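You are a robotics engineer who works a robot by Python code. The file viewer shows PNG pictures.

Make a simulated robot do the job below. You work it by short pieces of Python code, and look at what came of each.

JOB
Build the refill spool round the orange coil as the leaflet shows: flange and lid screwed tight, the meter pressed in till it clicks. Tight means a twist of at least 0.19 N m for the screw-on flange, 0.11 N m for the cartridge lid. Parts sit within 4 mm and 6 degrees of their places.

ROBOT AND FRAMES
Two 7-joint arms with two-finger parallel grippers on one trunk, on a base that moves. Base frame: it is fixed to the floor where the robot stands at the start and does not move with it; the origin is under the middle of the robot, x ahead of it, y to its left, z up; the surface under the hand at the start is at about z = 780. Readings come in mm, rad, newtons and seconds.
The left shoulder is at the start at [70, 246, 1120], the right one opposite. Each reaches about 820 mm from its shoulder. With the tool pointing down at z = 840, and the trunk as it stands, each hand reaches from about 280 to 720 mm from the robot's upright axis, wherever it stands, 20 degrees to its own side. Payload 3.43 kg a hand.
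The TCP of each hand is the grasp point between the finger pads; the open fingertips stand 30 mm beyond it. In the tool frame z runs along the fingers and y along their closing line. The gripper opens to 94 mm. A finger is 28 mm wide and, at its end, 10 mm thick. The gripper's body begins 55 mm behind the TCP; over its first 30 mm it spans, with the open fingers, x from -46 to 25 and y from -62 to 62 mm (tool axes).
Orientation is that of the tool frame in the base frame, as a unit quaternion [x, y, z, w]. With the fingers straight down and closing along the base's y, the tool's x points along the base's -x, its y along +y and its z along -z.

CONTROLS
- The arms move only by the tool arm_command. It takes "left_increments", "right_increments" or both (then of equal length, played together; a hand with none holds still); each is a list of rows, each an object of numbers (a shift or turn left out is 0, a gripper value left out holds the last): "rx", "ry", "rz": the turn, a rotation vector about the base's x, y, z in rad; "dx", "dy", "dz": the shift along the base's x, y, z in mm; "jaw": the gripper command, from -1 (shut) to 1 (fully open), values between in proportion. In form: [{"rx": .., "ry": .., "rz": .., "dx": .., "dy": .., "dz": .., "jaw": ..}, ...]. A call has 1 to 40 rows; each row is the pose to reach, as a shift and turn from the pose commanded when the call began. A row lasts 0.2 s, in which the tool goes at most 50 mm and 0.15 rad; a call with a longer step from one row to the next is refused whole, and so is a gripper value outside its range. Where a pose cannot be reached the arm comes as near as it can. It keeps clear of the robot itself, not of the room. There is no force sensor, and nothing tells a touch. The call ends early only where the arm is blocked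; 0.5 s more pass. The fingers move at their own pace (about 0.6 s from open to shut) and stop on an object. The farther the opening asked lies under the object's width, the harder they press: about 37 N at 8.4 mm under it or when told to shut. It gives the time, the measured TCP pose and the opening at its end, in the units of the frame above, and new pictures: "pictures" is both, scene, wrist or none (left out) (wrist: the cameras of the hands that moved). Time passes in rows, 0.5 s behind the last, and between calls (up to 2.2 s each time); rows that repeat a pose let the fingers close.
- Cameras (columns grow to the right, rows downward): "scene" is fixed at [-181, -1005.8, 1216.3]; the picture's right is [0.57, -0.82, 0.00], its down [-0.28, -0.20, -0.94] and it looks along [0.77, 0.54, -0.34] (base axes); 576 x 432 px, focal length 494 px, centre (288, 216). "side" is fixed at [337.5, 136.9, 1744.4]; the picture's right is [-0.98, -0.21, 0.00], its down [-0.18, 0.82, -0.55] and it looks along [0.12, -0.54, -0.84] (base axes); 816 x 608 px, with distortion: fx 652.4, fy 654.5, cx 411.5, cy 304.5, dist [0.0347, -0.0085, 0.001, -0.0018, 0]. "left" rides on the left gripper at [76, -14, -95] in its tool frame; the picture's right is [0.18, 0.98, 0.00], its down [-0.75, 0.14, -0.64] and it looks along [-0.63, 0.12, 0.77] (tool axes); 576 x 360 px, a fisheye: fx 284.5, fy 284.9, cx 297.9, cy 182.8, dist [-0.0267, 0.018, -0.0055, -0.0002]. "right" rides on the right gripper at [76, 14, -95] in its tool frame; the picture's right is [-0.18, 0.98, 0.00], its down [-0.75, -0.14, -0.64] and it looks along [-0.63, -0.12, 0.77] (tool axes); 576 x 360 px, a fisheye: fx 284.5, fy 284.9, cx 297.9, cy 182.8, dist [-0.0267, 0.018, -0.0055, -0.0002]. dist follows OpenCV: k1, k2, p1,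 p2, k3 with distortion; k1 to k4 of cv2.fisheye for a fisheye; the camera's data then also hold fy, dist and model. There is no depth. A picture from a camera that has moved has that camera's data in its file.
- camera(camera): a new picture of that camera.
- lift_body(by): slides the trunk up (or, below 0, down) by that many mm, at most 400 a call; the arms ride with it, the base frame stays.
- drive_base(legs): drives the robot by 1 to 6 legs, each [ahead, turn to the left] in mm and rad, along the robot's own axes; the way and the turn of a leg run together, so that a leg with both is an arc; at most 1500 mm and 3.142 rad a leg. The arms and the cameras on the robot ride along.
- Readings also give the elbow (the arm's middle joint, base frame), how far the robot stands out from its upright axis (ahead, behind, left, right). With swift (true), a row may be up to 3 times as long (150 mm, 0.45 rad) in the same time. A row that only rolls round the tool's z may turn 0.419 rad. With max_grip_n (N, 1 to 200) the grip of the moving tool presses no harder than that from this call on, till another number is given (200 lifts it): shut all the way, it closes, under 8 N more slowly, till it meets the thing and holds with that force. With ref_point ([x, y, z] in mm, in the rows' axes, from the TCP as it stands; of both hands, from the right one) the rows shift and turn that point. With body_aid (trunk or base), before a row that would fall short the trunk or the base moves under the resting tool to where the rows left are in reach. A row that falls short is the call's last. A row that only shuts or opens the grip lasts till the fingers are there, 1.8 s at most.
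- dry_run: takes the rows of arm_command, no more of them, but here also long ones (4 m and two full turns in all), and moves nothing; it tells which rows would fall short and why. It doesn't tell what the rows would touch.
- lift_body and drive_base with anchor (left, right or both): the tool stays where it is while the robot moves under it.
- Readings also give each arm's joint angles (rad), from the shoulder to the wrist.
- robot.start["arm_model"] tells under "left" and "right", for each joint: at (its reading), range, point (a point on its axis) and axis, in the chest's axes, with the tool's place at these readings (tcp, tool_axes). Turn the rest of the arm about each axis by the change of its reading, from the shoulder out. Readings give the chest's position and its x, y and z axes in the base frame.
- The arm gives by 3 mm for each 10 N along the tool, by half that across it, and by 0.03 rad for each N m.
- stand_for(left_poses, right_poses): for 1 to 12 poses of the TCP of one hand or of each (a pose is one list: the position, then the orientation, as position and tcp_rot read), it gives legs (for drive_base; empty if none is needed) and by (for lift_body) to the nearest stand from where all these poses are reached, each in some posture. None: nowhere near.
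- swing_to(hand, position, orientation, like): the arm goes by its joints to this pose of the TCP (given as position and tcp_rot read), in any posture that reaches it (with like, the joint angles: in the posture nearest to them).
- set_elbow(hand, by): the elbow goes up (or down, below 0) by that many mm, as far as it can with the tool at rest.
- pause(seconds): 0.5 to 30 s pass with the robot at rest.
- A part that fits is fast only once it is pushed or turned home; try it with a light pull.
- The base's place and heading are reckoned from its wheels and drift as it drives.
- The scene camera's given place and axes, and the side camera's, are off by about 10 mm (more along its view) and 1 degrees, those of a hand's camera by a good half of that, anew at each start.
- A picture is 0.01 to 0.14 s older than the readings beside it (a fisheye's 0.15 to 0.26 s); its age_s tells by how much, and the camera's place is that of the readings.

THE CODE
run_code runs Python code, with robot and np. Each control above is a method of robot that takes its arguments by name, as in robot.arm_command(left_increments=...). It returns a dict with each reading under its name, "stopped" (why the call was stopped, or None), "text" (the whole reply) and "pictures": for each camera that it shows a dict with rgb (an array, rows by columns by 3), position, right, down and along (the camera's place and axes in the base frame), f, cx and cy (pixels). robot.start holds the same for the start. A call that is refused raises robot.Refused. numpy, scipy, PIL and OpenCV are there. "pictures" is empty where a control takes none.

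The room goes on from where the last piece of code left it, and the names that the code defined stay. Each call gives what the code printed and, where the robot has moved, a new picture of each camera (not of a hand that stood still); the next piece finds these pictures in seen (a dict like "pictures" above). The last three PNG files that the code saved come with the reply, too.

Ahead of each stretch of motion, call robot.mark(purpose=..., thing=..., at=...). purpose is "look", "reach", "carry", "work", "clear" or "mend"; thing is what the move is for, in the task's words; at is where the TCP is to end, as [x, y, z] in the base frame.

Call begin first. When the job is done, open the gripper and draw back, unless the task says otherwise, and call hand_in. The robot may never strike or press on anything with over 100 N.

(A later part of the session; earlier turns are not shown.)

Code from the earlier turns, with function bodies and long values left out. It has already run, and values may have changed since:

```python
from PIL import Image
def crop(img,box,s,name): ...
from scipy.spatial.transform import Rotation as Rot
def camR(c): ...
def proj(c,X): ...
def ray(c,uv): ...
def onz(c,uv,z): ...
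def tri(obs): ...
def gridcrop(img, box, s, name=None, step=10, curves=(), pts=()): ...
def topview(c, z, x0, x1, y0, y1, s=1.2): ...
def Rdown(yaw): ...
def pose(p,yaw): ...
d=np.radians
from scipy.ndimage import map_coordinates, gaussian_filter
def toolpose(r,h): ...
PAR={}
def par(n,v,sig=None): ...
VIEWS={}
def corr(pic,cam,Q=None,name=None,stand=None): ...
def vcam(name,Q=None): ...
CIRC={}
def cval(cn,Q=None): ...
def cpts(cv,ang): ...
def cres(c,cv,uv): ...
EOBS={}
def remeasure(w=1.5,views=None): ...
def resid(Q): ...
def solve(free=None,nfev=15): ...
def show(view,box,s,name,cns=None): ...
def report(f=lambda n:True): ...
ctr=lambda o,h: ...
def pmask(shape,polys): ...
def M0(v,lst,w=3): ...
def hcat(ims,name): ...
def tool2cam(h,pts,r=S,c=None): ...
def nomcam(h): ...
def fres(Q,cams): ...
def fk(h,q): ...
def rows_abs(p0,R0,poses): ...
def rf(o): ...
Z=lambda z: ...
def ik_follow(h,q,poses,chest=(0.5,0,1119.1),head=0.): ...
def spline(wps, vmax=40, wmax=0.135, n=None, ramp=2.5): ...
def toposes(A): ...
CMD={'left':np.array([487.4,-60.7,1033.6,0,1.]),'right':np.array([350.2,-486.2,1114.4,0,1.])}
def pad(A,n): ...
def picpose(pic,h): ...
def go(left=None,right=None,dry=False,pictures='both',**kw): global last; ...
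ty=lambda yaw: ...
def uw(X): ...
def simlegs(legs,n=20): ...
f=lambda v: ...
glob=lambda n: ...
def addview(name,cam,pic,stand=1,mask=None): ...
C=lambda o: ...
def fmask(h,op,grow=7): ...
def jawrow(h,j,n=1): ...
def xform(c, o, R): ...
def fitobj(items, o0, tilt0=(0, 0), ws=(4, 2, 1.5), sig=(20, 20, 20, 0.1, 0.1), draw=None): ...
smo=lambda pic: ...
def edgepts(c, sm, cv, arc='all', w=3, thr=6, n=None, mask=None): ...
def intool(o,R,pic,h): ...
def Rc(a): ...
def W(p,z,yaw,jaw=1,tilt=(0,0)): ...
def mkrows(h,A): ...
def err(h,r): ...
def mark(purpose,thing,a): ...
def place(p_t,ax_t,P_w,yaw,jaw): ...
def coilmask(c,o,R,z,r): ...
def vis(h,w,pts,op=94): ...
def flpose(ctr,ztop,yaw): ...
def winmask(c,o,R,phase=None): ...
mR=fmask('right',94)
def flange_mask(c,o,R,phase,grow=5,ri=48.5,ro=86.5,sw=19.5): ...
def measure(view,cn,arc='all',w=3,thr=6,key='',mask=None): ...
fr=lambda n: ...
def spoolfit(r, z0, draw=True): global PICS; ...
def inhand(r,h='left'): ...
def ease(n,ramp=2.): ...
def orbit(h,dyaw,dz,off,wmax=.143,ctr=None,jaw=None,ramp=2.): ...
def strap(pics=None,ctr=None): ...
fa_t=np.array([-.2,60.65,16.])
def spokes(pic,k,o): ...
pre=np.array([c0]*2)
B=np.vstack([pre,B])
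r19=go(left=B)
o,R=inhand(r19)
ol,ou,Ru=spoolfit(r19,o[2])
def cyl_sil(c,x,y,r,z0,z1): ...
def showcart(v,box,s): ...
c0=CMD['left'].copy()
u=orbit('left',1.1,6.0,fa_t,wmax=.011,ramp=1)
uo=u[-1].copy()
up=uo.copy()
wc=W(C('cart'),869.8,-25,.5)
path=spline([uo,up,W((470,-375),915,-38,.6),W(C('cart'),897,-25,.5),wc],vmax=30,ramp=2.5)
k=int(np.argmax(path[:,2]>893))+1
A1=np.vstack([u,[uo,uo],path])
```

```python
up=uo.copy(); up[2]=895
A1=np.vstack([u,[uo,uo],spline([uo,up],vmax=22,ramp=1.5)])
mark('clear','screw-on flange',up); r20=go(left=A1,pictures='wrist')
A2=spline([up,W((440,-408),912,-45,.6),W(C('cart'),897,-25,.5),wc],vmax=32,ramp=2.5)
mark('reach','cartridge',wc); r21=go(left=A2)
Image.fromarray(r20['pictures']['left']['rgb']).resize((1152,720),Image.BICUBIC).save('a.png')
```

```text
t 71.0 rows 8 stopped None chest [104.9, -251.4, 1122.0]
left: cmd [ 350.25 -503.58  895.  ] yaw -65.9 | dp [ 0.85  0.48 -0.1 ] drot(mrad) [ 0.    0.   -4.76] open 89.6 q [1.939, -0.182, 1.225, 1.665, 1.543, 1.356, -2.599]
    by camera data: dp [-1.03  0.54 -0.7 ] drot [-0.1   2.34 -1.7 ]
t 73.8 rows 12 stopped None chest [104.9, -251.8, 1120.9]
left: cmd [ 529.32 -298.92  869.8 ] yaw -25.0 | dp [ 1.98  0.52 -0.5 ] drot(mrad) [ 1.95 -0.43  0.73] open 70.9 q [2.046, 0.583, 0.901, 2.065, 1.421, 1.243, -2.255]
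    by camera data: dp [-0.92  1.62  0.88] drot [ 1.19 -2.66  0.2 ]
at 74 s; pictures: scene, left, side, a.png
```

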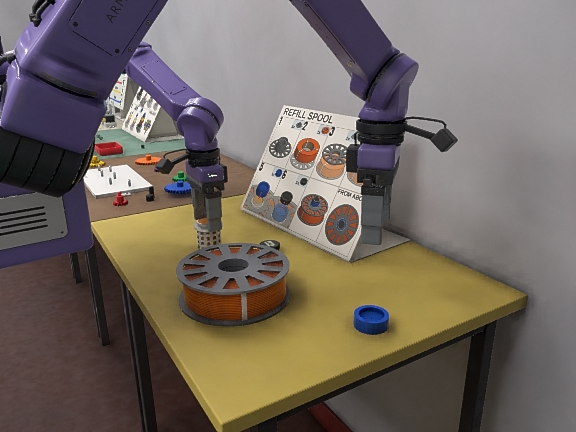

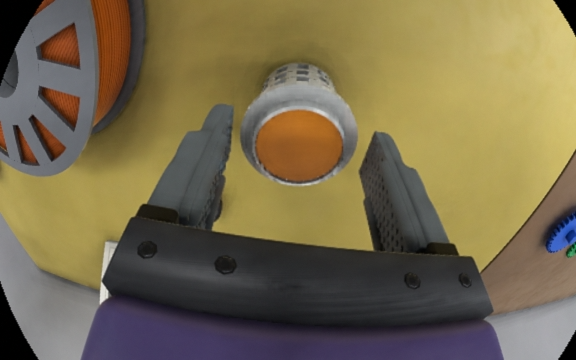

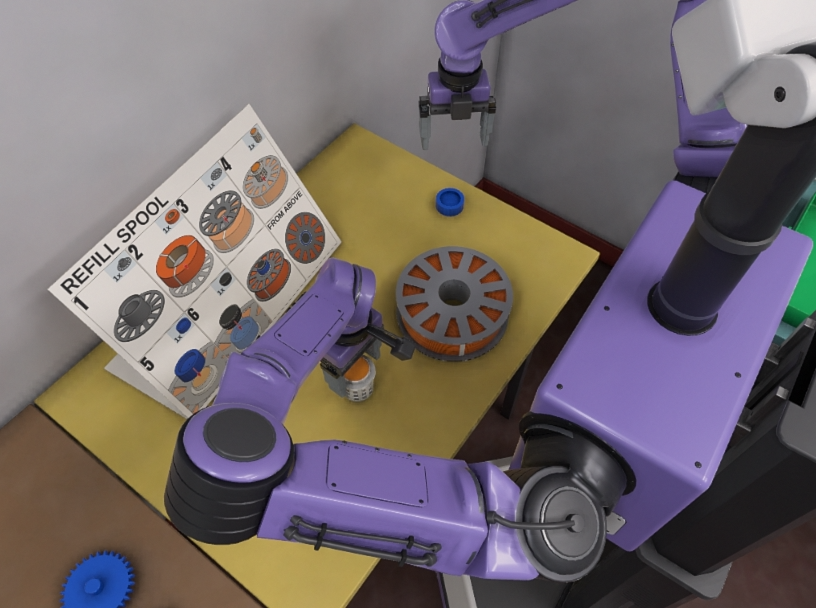

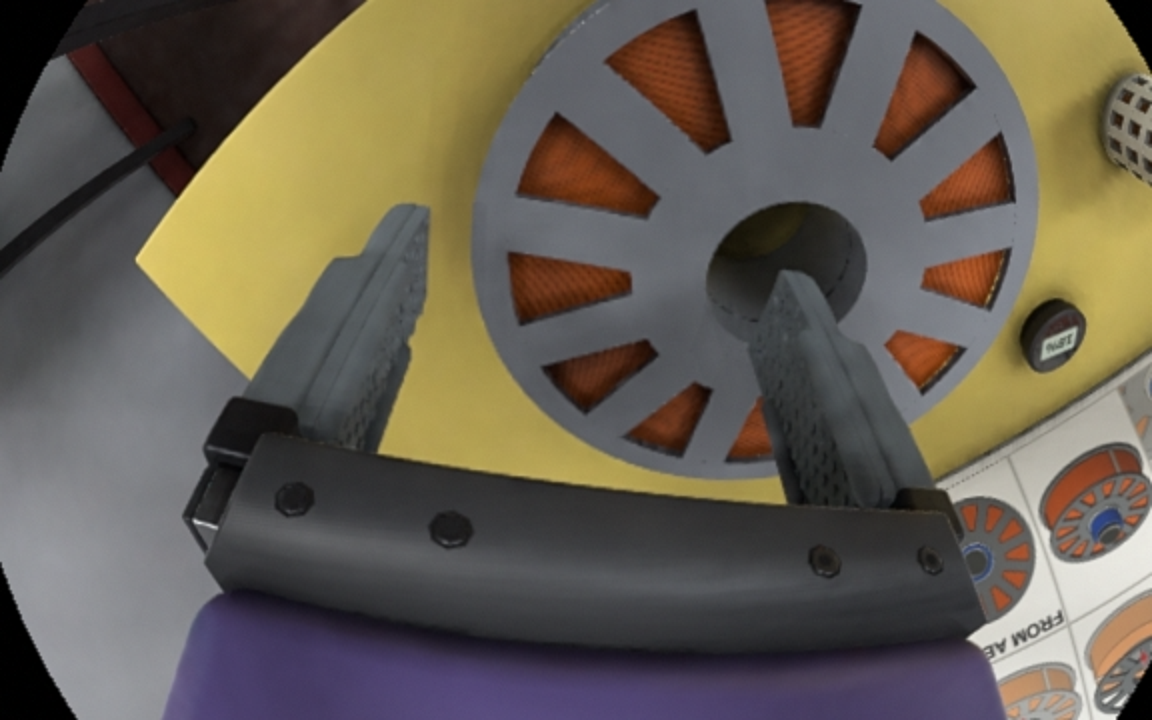

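```python
pr21=robot.camera(camera='right')['pictures']['right']
par('s2.x',405.1,3); par('s2.y',-478.9,3); par('zs2',62,3)
CIRC.update(s2_rim=('s2',['tab','zs2'],'Rf'),s2_rimb=('s2',['tab','zs2','-tuf'],'Rf'),s2_hole=('s2',['tab','zs2'],'Rb2'),s2_low=('s2',['tab','tf'],'Rf'),s2_low0=('s2',['tab'],'Rf'))
addview('left20','left',r20['pictures']['left'],mask=fmask('left',89.6)); addview('left21','left',seen['left'],mask=fmask('left',70.9)); addview('right21','right',pr21,mask=mR)
addview('scene21','scene',seen['scene'],mask=pmask((432,576),[[(195,220),(222,220),(222,247),(195,249)],[(258,238),(281,238),(281,254),(258,248)]])); addview('side21','side',seen['side'],mask=pmask((608,816),[[(380,320),(415,335),(415,362),(380,362)]]))
M0('left20',[('s2_rim',['far',(1,1,-2)]),('s2_rim',[(190,290),(1,1,-2)]),('s2_hole',['all',1]),('met_top',['far',1])],3)
M0('left21',[('cart_top',['all',(-1,0,2)]),('cart_col',['all',(1,1,-2)]),('cart_neck',['far',(1,1,-2)]),('s2_rim',[(-40,30),(1,1,-2)]),('s2_hole',['all',1])],3)
M0('right21',[('lid_top','far'),'lid_rec',('s2_rim',['near',-1]),('s2_rim',[(-30,20),(1,1,-2)]),('s2_rim',[(150,200),(1,1,-2)]),('s2_hole',['all',1]),('s2_low',['near',-1]),('s2_low0',['near',(1,1,0)])],2)
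M0('scene21',[('s2_rim',['far',(1,1,-2)]),('s2_rimb',['near',(1,0,-1)]),('s2_hole',['all',1]),('s2_low',['near',-1]),('s2_low0',['near',(1,1,0)])],2)
M0('side21',[('s2_rim',['far',(1,1,-2)]),('s2_rimb',['near',(1,0,-1)]),('s2_hole',['all',1])],2)
del EOBS[('left21','cart_col',"['all', (1, 1, -2)]")]
M0('left21',[('cart_col',[(20,100),(1,1,-2)]),('cart_col',[(-150,-70),(1,1,-2)]),('cart_colb',['near',-1])],2)
nv=['left20','left21','right21','scene21','side21']
print(solve(lambda n:n.split('.')[0] in nv+['s2','zs2'])); remeasure(1.5,nv); print(solve()); report(glob)
show('left21',(230,50,370,200),8,'a.png',[k for k in CIRC if k.startswith('cart')]); show('left20',(230,0,560,250),4,'b.png')
pt,Rt=picpose(vcam('left21') if 0 else seen['left'],'left')
o,R=xform(vcam('left21'),np.zeros(3),Rot.identity()),None
def toolfrom(view,h):
    c=vcam(view); n=corr(nomcam(h),h); R=Rot.from_matrix(camR(c).T@camR(n)); return c['position']-R.apply(n['position']),R
pt,Rt=toolfrom('left21','left'); print('tool',pt,'cart top in tool',Rt.inv().apply(C('cart')+Z(PAR['tab']+PAR['Hc'])-pt))
```

```text
439.2425351511078
411.78279638606904
scene.t0=5.7±1.2, scene.r0=-0.5±0.8, scene.t1=-2.1±1.1, scene.r1=-4.7±1.3, scene.t2=-4.2±1.0, scene.r2=8.6±0.6, side.t0=-4.5±1.6, side.r0=0.3±0.9, side.t1=1.4±1.2, side.r1=-3.1±1.4, side.t2=-10.8±1.2, side.r2=-6.4±0.9, left.t0=-2.3±0.2, left.r0=-2.7±1.2, left.t1=1.1±0.5, left.r1=5.6±1.1, left.t2=0.3±0.8, left.r2=-8.3±1.0, right.t0=-0.4±0.2, right.r0=2.2±0.9, right.t1=-4.6±0.5, right.r1=-1.1±0.9, right.t2=14.3±0.8, right.r2=8.8±0.9, tab=778.9±0.8, hub.x=405.5±0.3, hub.y=-478.7±0.3, fl.x=563.6±0.4, fl.y=-103.3±0.3, cart.x=529.0±0.3, cart.y=-299.1±0.3, lid.x=456.3±0.3, lid.y=-722.4±0.3, met.x=599.2±0.3, met.y=-410.4±0.3, coil.x=646.9±0.4, coil.y=-769.2±0.4, Rf=98.8±0.1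, tf=4.0±0.1, Rh=42.5±0.2, Rhi=39.8±0.1, Hh=57.4±0.2, Hl=45.9±0.2, Rb=27.0±0.1, Hf=14.9±0.1, Rb2=26.9±0.0, Rneck=21.7±0.1, Hc=70.0±0.3, Rcol=31.0±0.1, Hcol=60.9±0.4, Rbody=22.8±0.3, Rlid=27.6±0.1, Hlid=21.0±0.2, Rrec=20.5±0.1, Rmet=22.2±0.2, Hmet=15.9±0.3, Rco=88.7±0.1, Rci=45.3±0.3, Hco=52.7±0.2, fa=13.7±0.2, fb=0.6±0.2, fc=-0.1±0.7, st0.x=3.2±0.7, st0.y=-2.2±0.8, st0.a=10.2±1.2, Rcore=45.4±0.1, Rcob=88.0±3.0, Rcard=48.2±0.1, sp.x=405.3±0.3, sp.y=-478.5±0.3, co2.x=406.5±0.3, co2.y=-478.4±0.3, zco2=56.4±0.2, uf.x=405.1±0.3, uf.y=-476.8±0.3, zuf=80.5±0.2, tuf=4.0±0.2, Hcolb=56.3±0.5, Rn2=24.1±0.2, Rbd=25.5±2.0, s2.x=405.0±0.3, s2.y=-478.5±0.3, zs2=61.9±0.2
tool [ 528.5  -297.95  871.05] cart top in tool [-0.93 -0.83 22.1 ]
at 74 s; pictures: a.png, b.png
```

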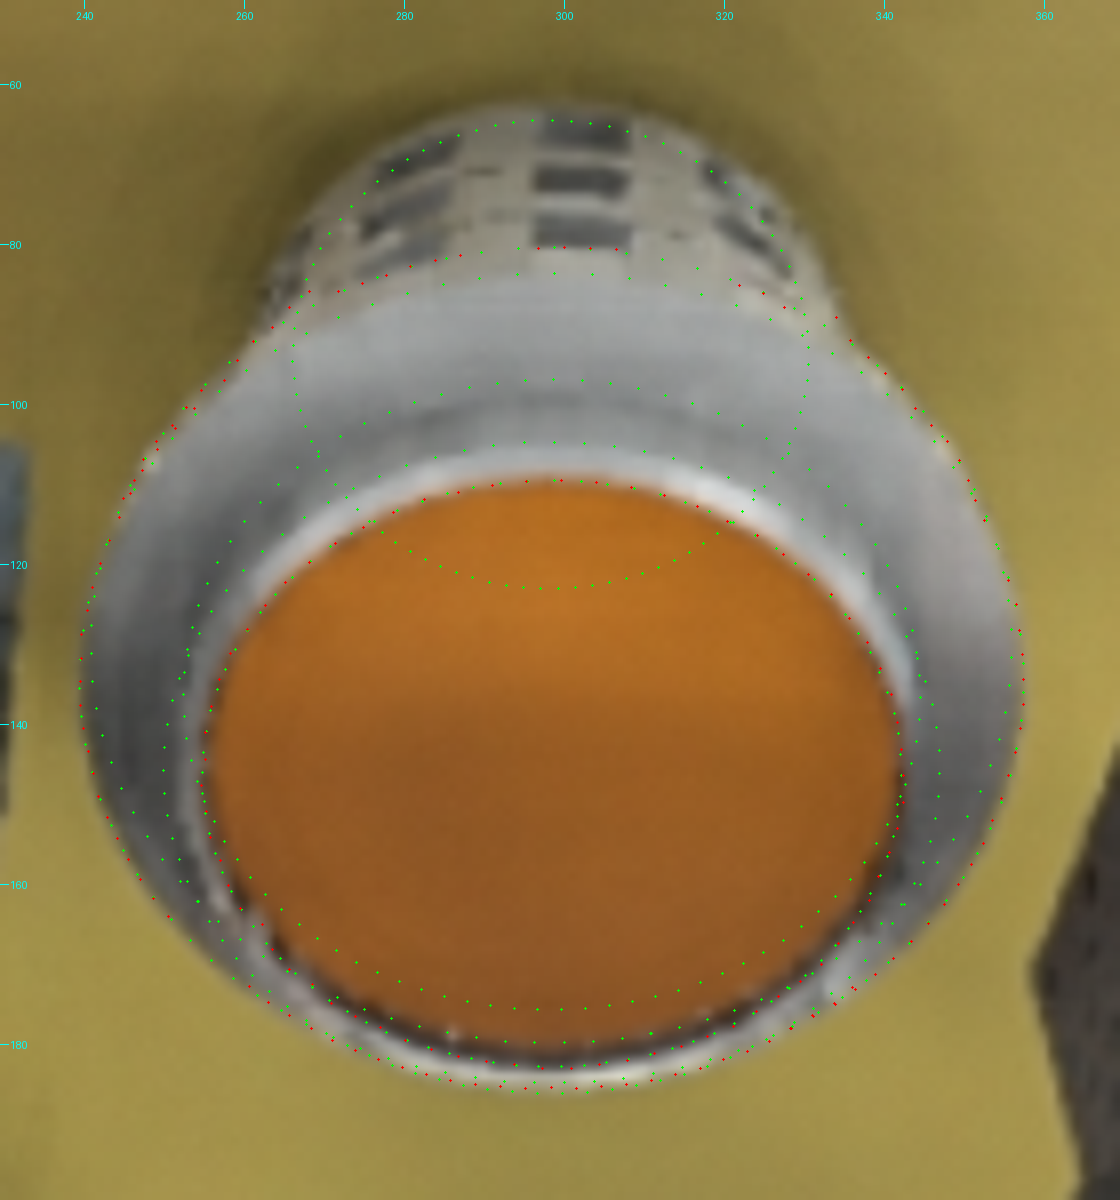

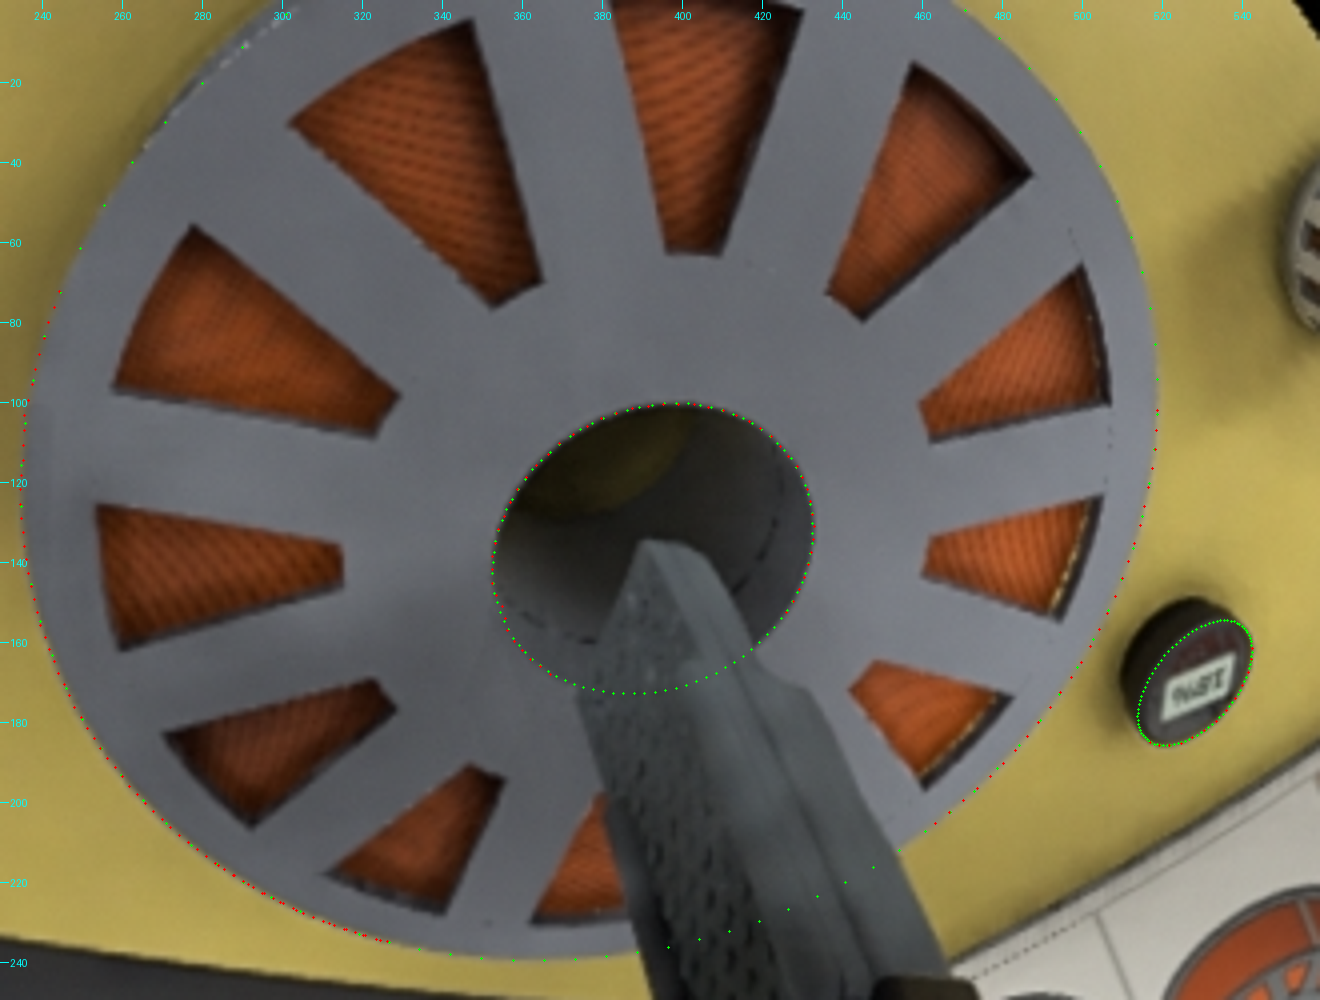

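```python
r22=go(left=jawrow('left',-1),pictures='wrist')
mC=fmask('left',r22['left_opening'],5)
cartC=[(0,PAR['Rneck'],['all',(-1,0,2)]),(0,PAR['Rn2'],['far',(1,1,-2)]),(PAR['Hcolb']-PAR['Hc'],31,['near',-1])]
pic=r22['pictures']['left']; o,R=fitobj([(corr(pic,'left'),smo(pic),mC,cartC)],C('cart')+Z(849),sig=(3,3,.7,.01,.01),ws=(3,1.5)); ca_t,_=intool(o,R,pic,'left')
S2=C('s2'); zs=PAR['tab']+PAR['zs2']
c0=CMD['left'].copy(); zc=c0[2]+(zs+8-PAR['tab'])
w=W(S2,zc,-25,-1); w[:2]-=Rc(w).apply([ca_t[0],ca_t[1],0])[:2]; w[:2]+=[.2,-.6]
A=spline([c0,W(C('cart')+[-2,-3,0],c0[2]+55,-25,-1),W(C('cart')*.72+S2*.28,zc+16,-25,-1),W(C('cart')*.1+S2*.9,zc+10,-25,-1),w],vmax=28,ramp=2.5); print(A[:,:3].round())
go(left=A,dry=True)
mark('carry','cartridge',w); r23=go(left=A)
```

```text
t 74.8 rows 1 stopped None chest [104.7, -252.0, 1120.9]
left: cmd [ 529.32 -298.92  869.8 ] yaw -25.0 | dp [ 0.78 -0.58  1.6 ] drot(mrad) [ 3.04 -4.77 -1.22] open 53.2 q [2.047, 0.578, 0.902, 2.063, 1.422, 1.246, -2.253]
    by camera data: dp [-0.17 -0.49  1.61] drot [ 5.17 -6.84  3.  ]
obj [ 527.65 -298.86  852.44] tilt mrad [  4.17 -10.09] ± [0.17 0.14 0.28] [8.3  8.46] res [(20, -0.05, 0.65), (26, -0.22, 0.22), (19, -0.31, 0.75)]
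  in tool [ 1.67 -0.27 18.97] axis [   3.38   -0.45 -999.99]
[[ 529. -299.  875.]
 [ 529. -299.  891.]
 [ 528. -301.  918.]
 [ 520. -312.  940.]
 [ 507. -332.  951.]
 [ 492. -353.  956.]
 [ 476. -375.  955.]
 [ 461. -397.  955.]
 [ 445. -418.  954.]
 [ 430. -440.  952.]
 [ 416. -463.  949.]
 [ 409. -475.  942.]
 [ 407. -480.  940.]]
dry 13 rows: every row is in reach
t 78.0 rows 13 stopped None chest [103.1, -252.5, 1118.3]
left: cmd [ 406.79 -479.54  939.7 ] yaw -25.0 | dp [ 0.21 -0.26  0.5 ] drot(mrad) [ 1.52 -2.39 -1.22] open 53.2 q [2.051, -0.021, 1.222, 1.709, 1.632, 1.408, -2.056]
    by camera data: dp [-1.64 -1.   -0.64] drot [ 3.89 -1.85  1.64]
at 78 s; pictures: scene, left, side
```

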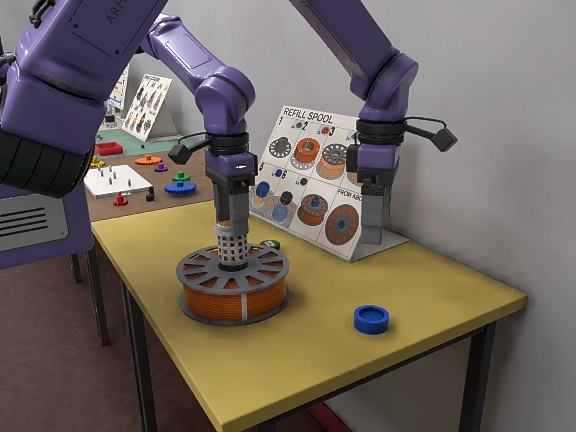

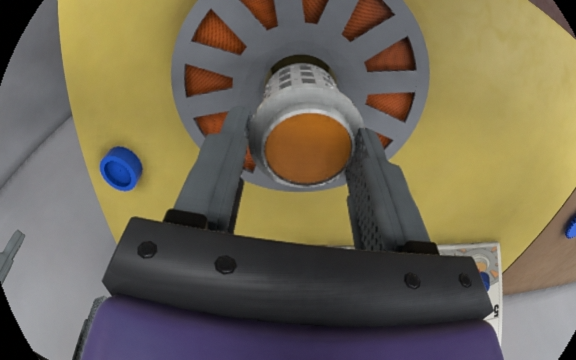

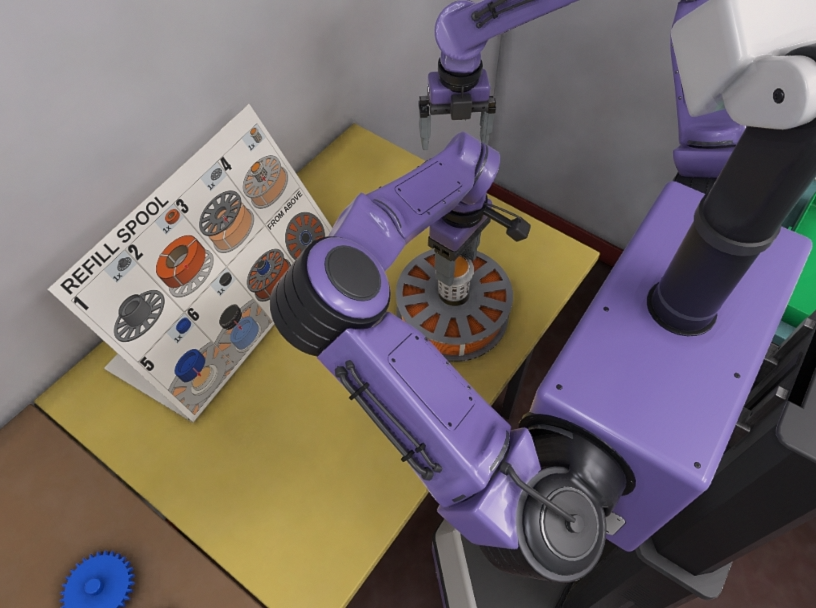

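```python
pr23=robot.camera(camera='right')['pictures']['right']
br=lambda im,g=1.4:(np.clip(im/255.*g,0,1)**.9*255).astype(np.uint8)
hcat([gridcrop(br(r22['pictures']['left']['rgb']),(220,45,390,205),4.5),gridcrop(br(seen['left']['rgb']),(220,45,390,205),4.5)],'a.png')
hcat([gridcrop(br(seen['scene']['rgb']),(205,195,265,280),10),gridcrop(br(seen['side']['rgb']),(425,235,490,315),10)],'b.png')
gridcrop(br(pr23['rgb']),(250,220,380,310),9,'c.png')
```

```text
at 78 s; pictures: a.png, b.png, c.png
```

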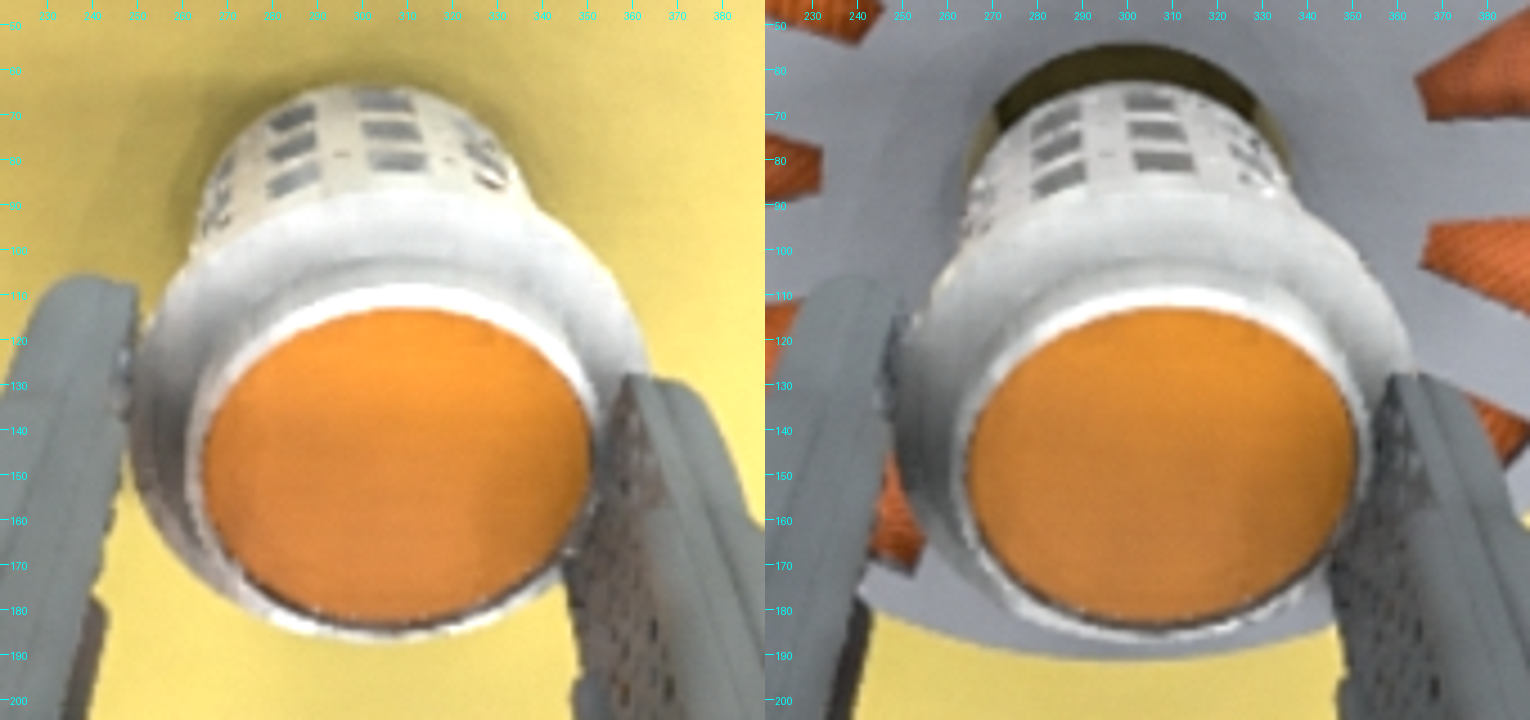

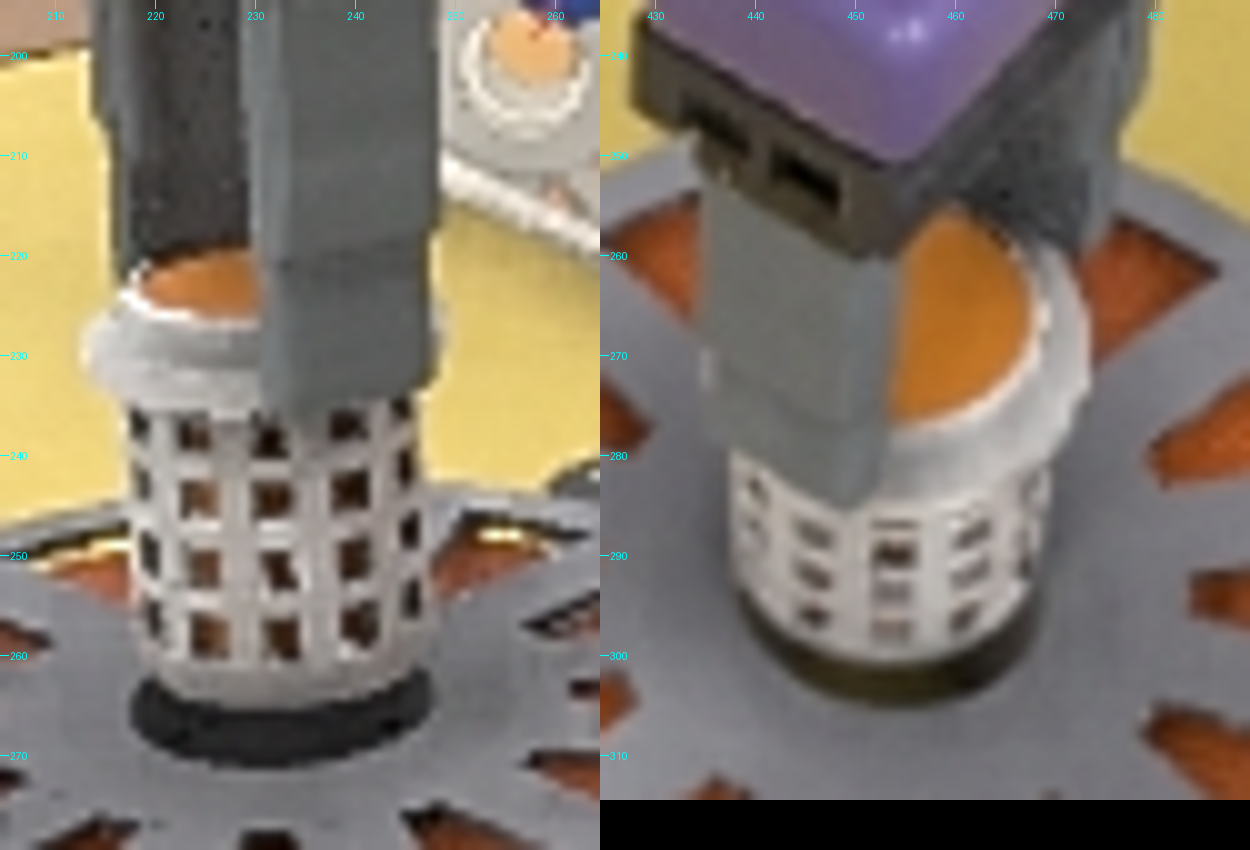

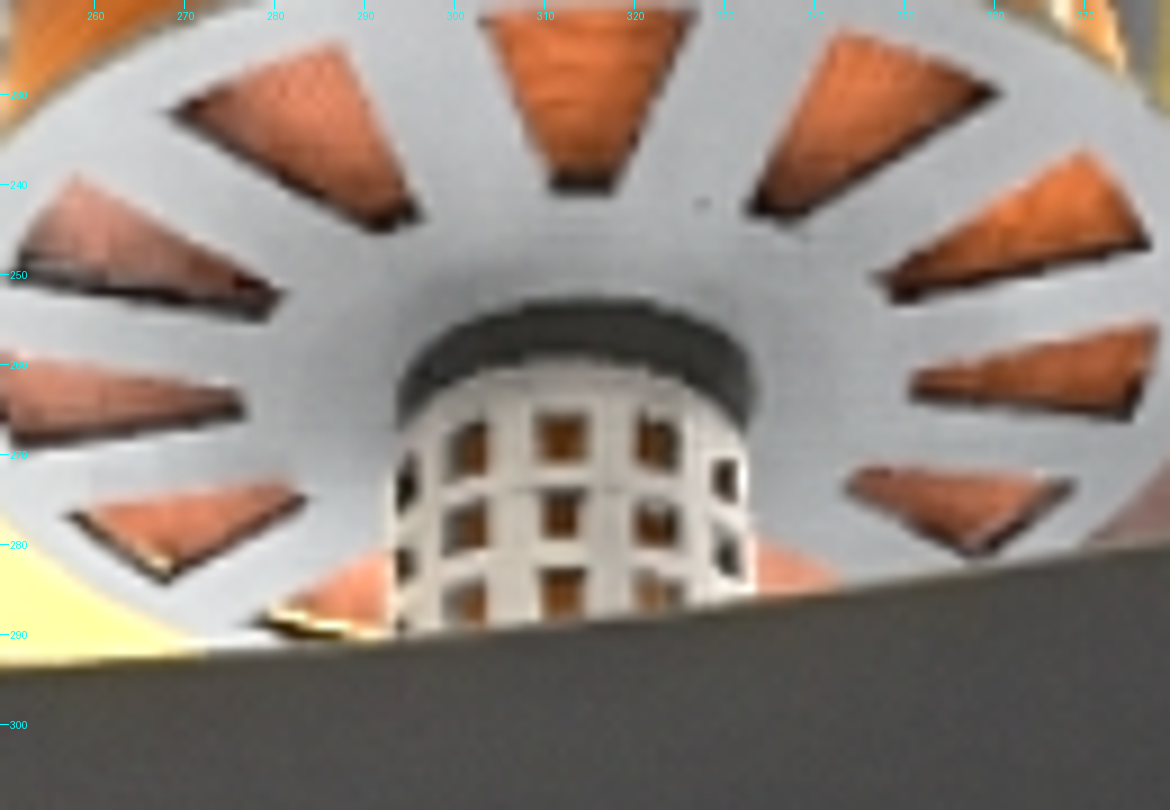

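```python
addview('left23','left',seen['left'],mask=mC|pmask((360,576),[[(245,110),(262,60),(340,60),(365,120),(350,190),(260,190)]])); addview('right23','right',pr23,mask=mR|pmask((360,576),[[(294,262),(333,262),(333,300),(294,300)]]))
M0('left23',[('s2_rim',['all',(1,1,-2)]),('s2_hole',['near',1]),('lid_top','far'),'lid_rec'],3)
M0('right23',[('lid_top','far'),'lid_rec',('s2_rim',['near',-1]),('s2_rim',[(-30,20),(1,1,-2)]),('s2_rim',[(150,200),(1,1,-2)]),('s2_hole',['near',1])],2)
fr=lambda n:n.split('.')[0] in('left23','right23'); solve(fr); remeasure(1.5,['left23','right23']); solve(fr); report(fr)
cl=vcam('left23'); pt,Rt=toolfrom('left23','left'); print('tool',pt,(Rt*Rc(CMD['left']).inv()).as_rotvec()*1000)
Hc=PAR['Hc']; sc=corr(seen['scene'],'scene'); sdc=corr(seen['side'],'side')
items=[(cl,smo(seen['left']),fmask('left',53.2,3),[(0,PAR['Rneck'],['all',(-1,0,2)]),(0,PAR['Rn2'],['far',-1]),(-66,26,['near',-1])]),
 (vcam('right23'),smo(pr23),mR,[(-Hc,22.8,['near',-1])]),(sc,smo(seen['scene']),None,[(-Hc,22.8,['near',-1])]),(sdc,smo(seen['side']),None,[(-Hc,22.8,['near',-1])])]
o0=pt+Rt.apply([-1,3.3,21.5]); t0=np.cross([0,0,1],Rt.apply([0,.05,-1]))[:2]
o,R=fitobj(items,o0,t0,ws=(2.5,1.5,1.5),sig=(3,3,3,.05,.05),draw=(0,(220,45,390,205),6,'a.png'))
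print('top in tool',Rt.inv().apply(o-pt),'axis',Rt.inv().apply(R.apply([0,0,1])),'bottom',o+R.apply([0,0,-Hc]),'hole',S2,zs)
def drawcart(c,box,s):
    cc=xform(c,o,R); cv=np.vstack([proj(cc,cpts((0,0,z,r),np.linspace(0,6.283,50))) for z,r in((0,24),(-9.1,31),(-13.7,31),(-66,26),(-70,22.8))]+[cyl_sil(cc,0,0,26,-66,-14)])
    return gridcrop(br(c['rgb']),box,s,curves=[cv])
hcat([drawcart(sc,(205,210,260,280),9),drawcart(sdc,(425,250,480,315),9),drawcart(vcam('right23'),(285,245,345,295),8)],'b.png')
```

```text
left23.t0=1.2±0.3, left23.r0=-1.3±1.2, left23.t1=0.5±0.3, left23.r1=-0.1±0.9, left23.t2=-0.8±0.2, left23.r2=-0.2±0.8, right23.t0=0.2±0.3, right23.r0=-1.9±1.1, right23.t1=1.1±0.4, right23.r1=0.3±1.1, right23.t2=0.0±0.3, right23.r2=-0.2±0.8
tool [ 405.46 -479.42  940.08] [ 3.41 -3.02  1.76]
obj [ 408.27 -476.08  918.36] tilt mrad [-39.9   18.46] ± [0.12 0.1  0.14] [2.74 2.27] res [(59, -0.07, 0.2), (30, 0.37, 0.48), (29, 0.09, 0.15), (11, 0.03, 0.05), (10, 0.05, 0.09), (10, -0.5, 0.5)]
top in tool [-1.12  4.12 21.74] axis [-0.    0.05 -1.  ] bottom [ 406.98 -478.88  848.4 ] hole [ 404.95 -478.48    0.  ] 840.8249887975823
at 78 s; pictures: a.png, b.png
```

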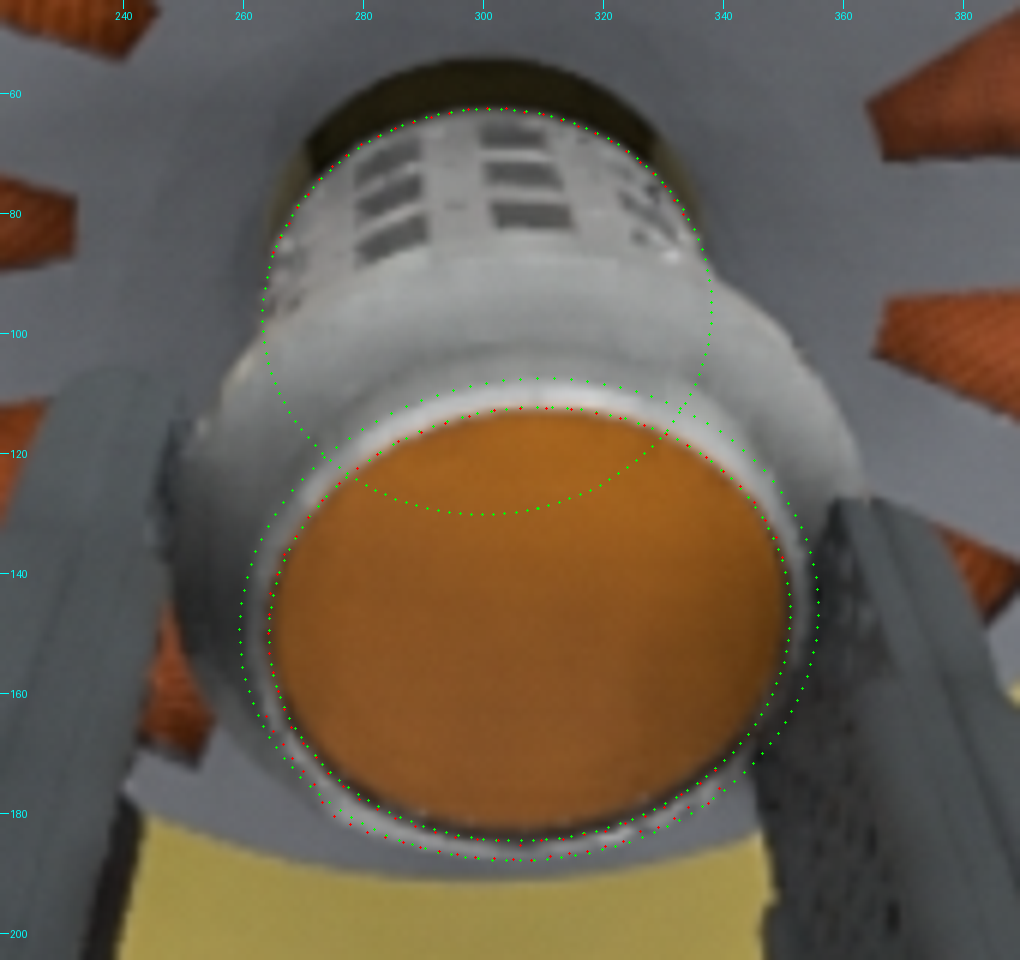

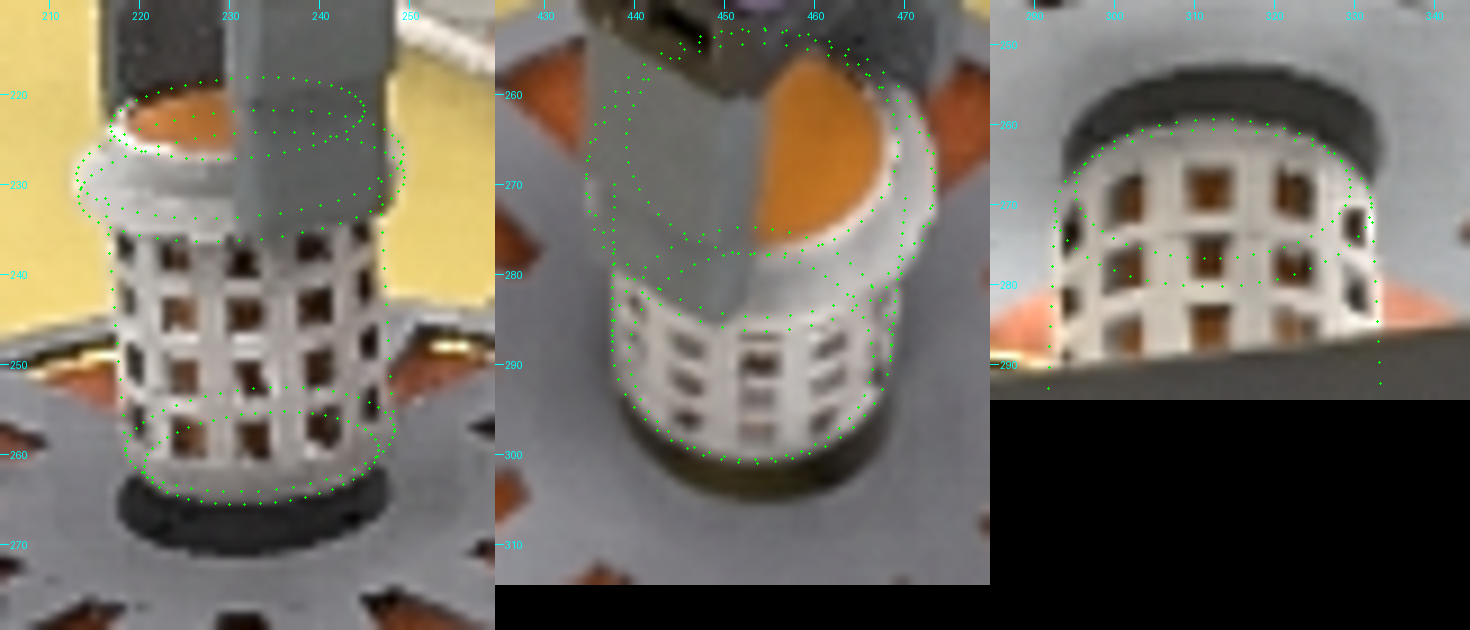

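```python
c0=CMD['left'].copy(); R0c=Rc(c0)
cb_t=R0c.inv().apply(o+R.apply([0,0,-Hc])-c0[:3]); cx_t=R0c.inv().apply(R.apply([0,0,1]))
a=place(cb_t,cx_t,S2+Z(845.5),-25,-1); b=place(cb_t,cx_t,S2+Z(zs-18),-25,-1); print(c0,a,b,a[5:]*1000)
A=np.vstack([spline([c0,a],vmax=2,ramp=1),spline([a,b],vmax=7,ramp=1.5)])
mark('carry','cartridge',b); r24=go(left=A)
def cartfit(r,o0,t0,h='left',extra=()):
    pic=r['pictures'][h]; c=corr(pic,h); sm=smo(pic); m=fmask(h,r[h+'_opening'],3)
    of,Rf_=fitobj([(c,sm,m,[(0,PAR['Rf'],['all',(1,1,-2)])])],S2+Z(zs),sig=(3,3,3,.003,.003),ws=(3,1.5))
    oc,Rc_=fitobj([(c,sm,m,[(0,PAR['Rneck'],['all',(-1,0,2)]),(0,PAR['Rn2'],['far',-1])])],o0+of-S2-Z(zs),t0,sig=(3,3,3,.003,.003),ws=(3,1.5),draw=(0,(220,45,390,205),6,'a.png'))
    print('cart top over flange centre',oc-of); intool(oc,Rc_,pic,h); return oc-of
cartfit(r24,S2+Z(zs-18+Hc),(0,0))
```

```text
[ 406.79 -479.54  939.7    -0.44   -1.      0.      0.  ] [ 403.07 -482.78  936.67   -0.44   -1.      0.04   -0.02] [ 403.07 -482.78  914.     -0.44   -1.      0.04   -0.02] [ 39.89 -18.46]
t 80.3 rows 9 stopped None chest [103.1, -252.5, 1118.3]
left: cmd [ 403.07 -482.78  914.  ] yaw -25.0 | dp [0.43 0.38 1.  ] drot(mrad) [-1.9  -4.27 -1.33] open 53.2 q [2.018, -0.08, 1.183, 1.676, 1.607, 1.401, -2.033]
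    by camera data: dp [-1.61  0.46  0.3 ] drot [-1.   -3.94  0.37]
obj [ 404.78 -478.94  840.13] tilt mrad [-0.1  -0.14] ± [0.24 0.19 0.19] [2.77 2.8 ] res [(38, -0.02, 0.04)]
obj [ 404.7  -478.22  892.77] tilt mrad [-0.37  0.45] ± [0.24 0.11 0.34] [2.88 2.91] res [(59, -0.06, 0.2), (29, 0.18, 0.37)]
cart top over flange centre [-0.08  0.73 52.64]
  in tool [-1.12  4.11 21.74] axis [  -4.12   45.22 -998.97]
at 80 s; pictures: scene, left, side, a.png
```

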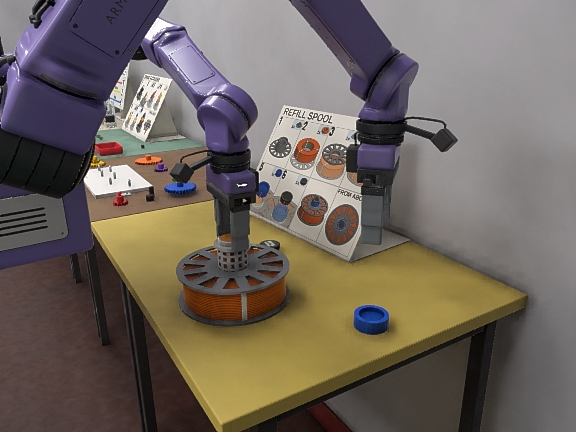

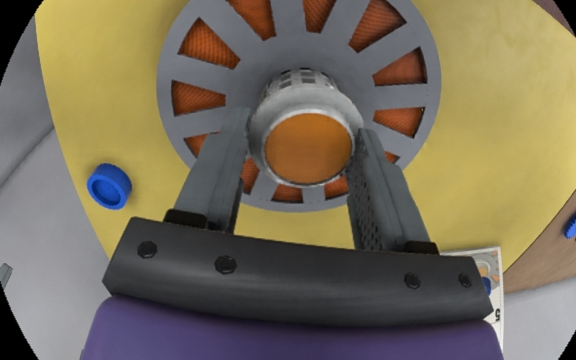

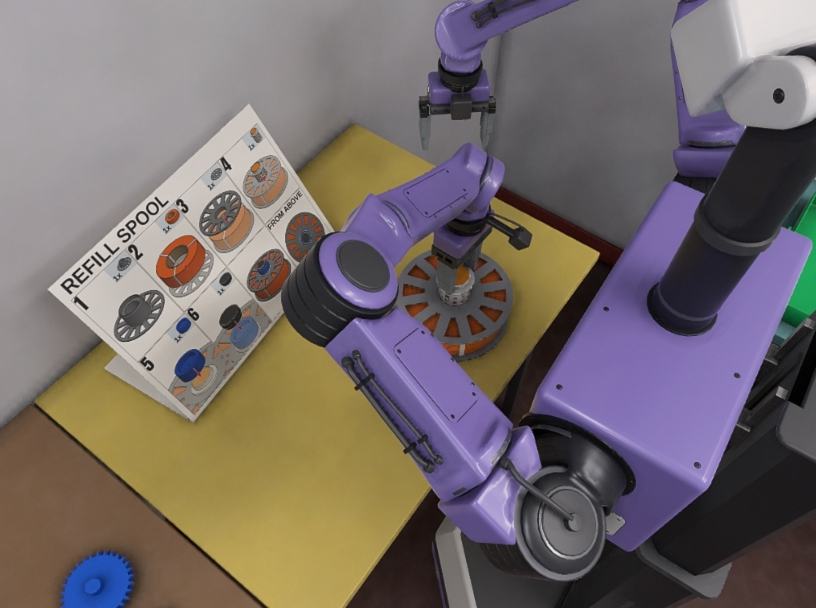

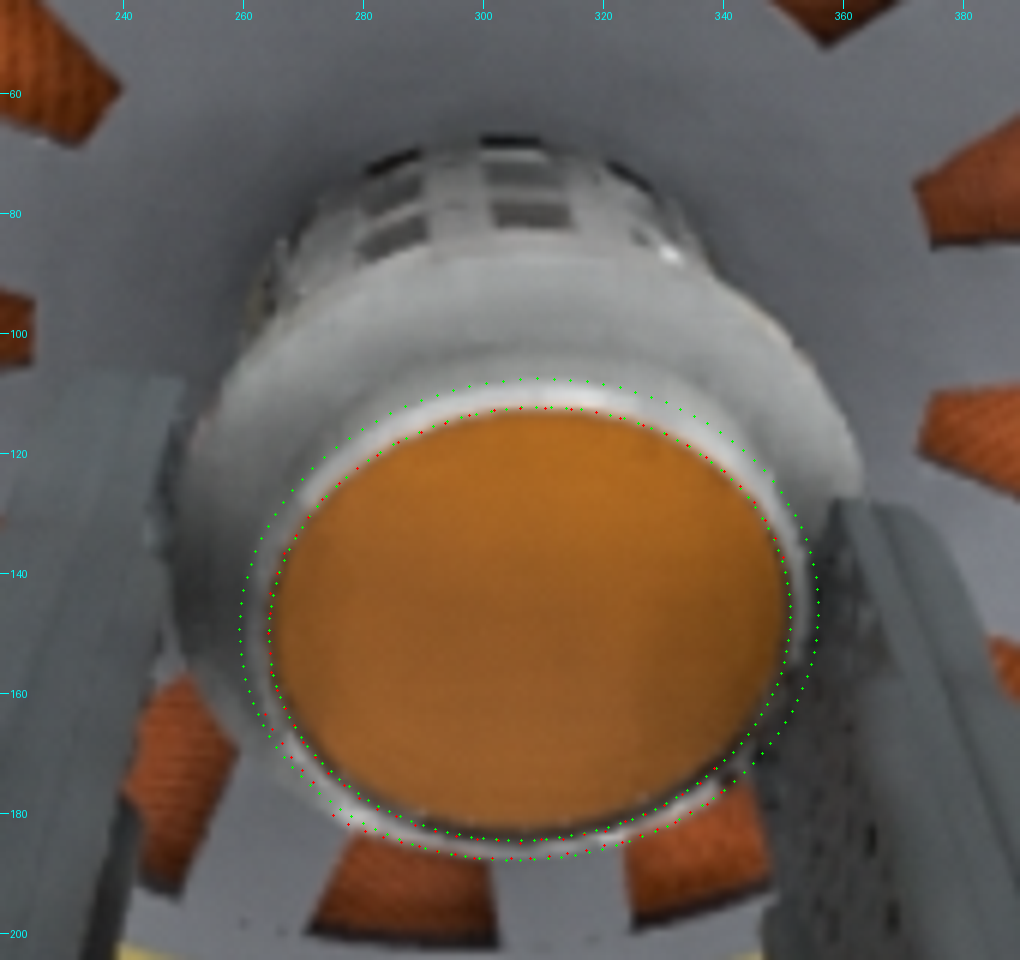

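```python
c0=CMD['left'].copy(); b=c0.copy(); b[1]-=.4; b[2]-=41.5
mark('carry','cartridge',b); r25=go(left=spline([c0,b],vmax=7,ramp=2.5))
v=cartfit(r25,S2+Z(zs+14),(0,0))
hcat([gridcrop(br(r25['pictures']['scene']['rgb']),(205,230,265,285),10),gridcrop(br(robot.camera(camera='right')['pictures']['right']['rgb'],1.1),(280,240,350,295),10)],'b.png')
```

```text
t 82.3 rows 9 stopped None chest [102.6, -252.0, 1118.5]
left: cmd [ 403.07 -483.18  872.5 ] yaw -25.0 | dp [-0.47  0.48  4.8 ] drot(mrad) [ 0.05 -4.71 -1.32] open 53.2 q [1.944, -0.112, 1.131, 1.656, 1.564, 1.339, -1.99]
    by camera data: dp [-1.71 -0.56  2.7 ] drot [ 1.21 -3.08 -1.34]
obj [ 404.42 -479.72  840.26] tilt mrad [ 0.19 -0.01] ± [0.24 0.19 0.15] [2.62 2.85] res [(29, 0.0, 0.09)]
obj [ 404.42 -479.66  853.85] tilt mrad [-0.12  1.01] ± [0.25 0.11 0.35] [2.88 2.91] res [(59, -0.13, 0.2), (26, 0.29, 0.4)]
cart top over flange centre [-0.    0.06 13.59]
  in tool [-1.    3.99 21.56] axis [  -3.01   46.87 -998.9 ]
at 82 s; pictures: scene, left, side, a.png, b.png
```

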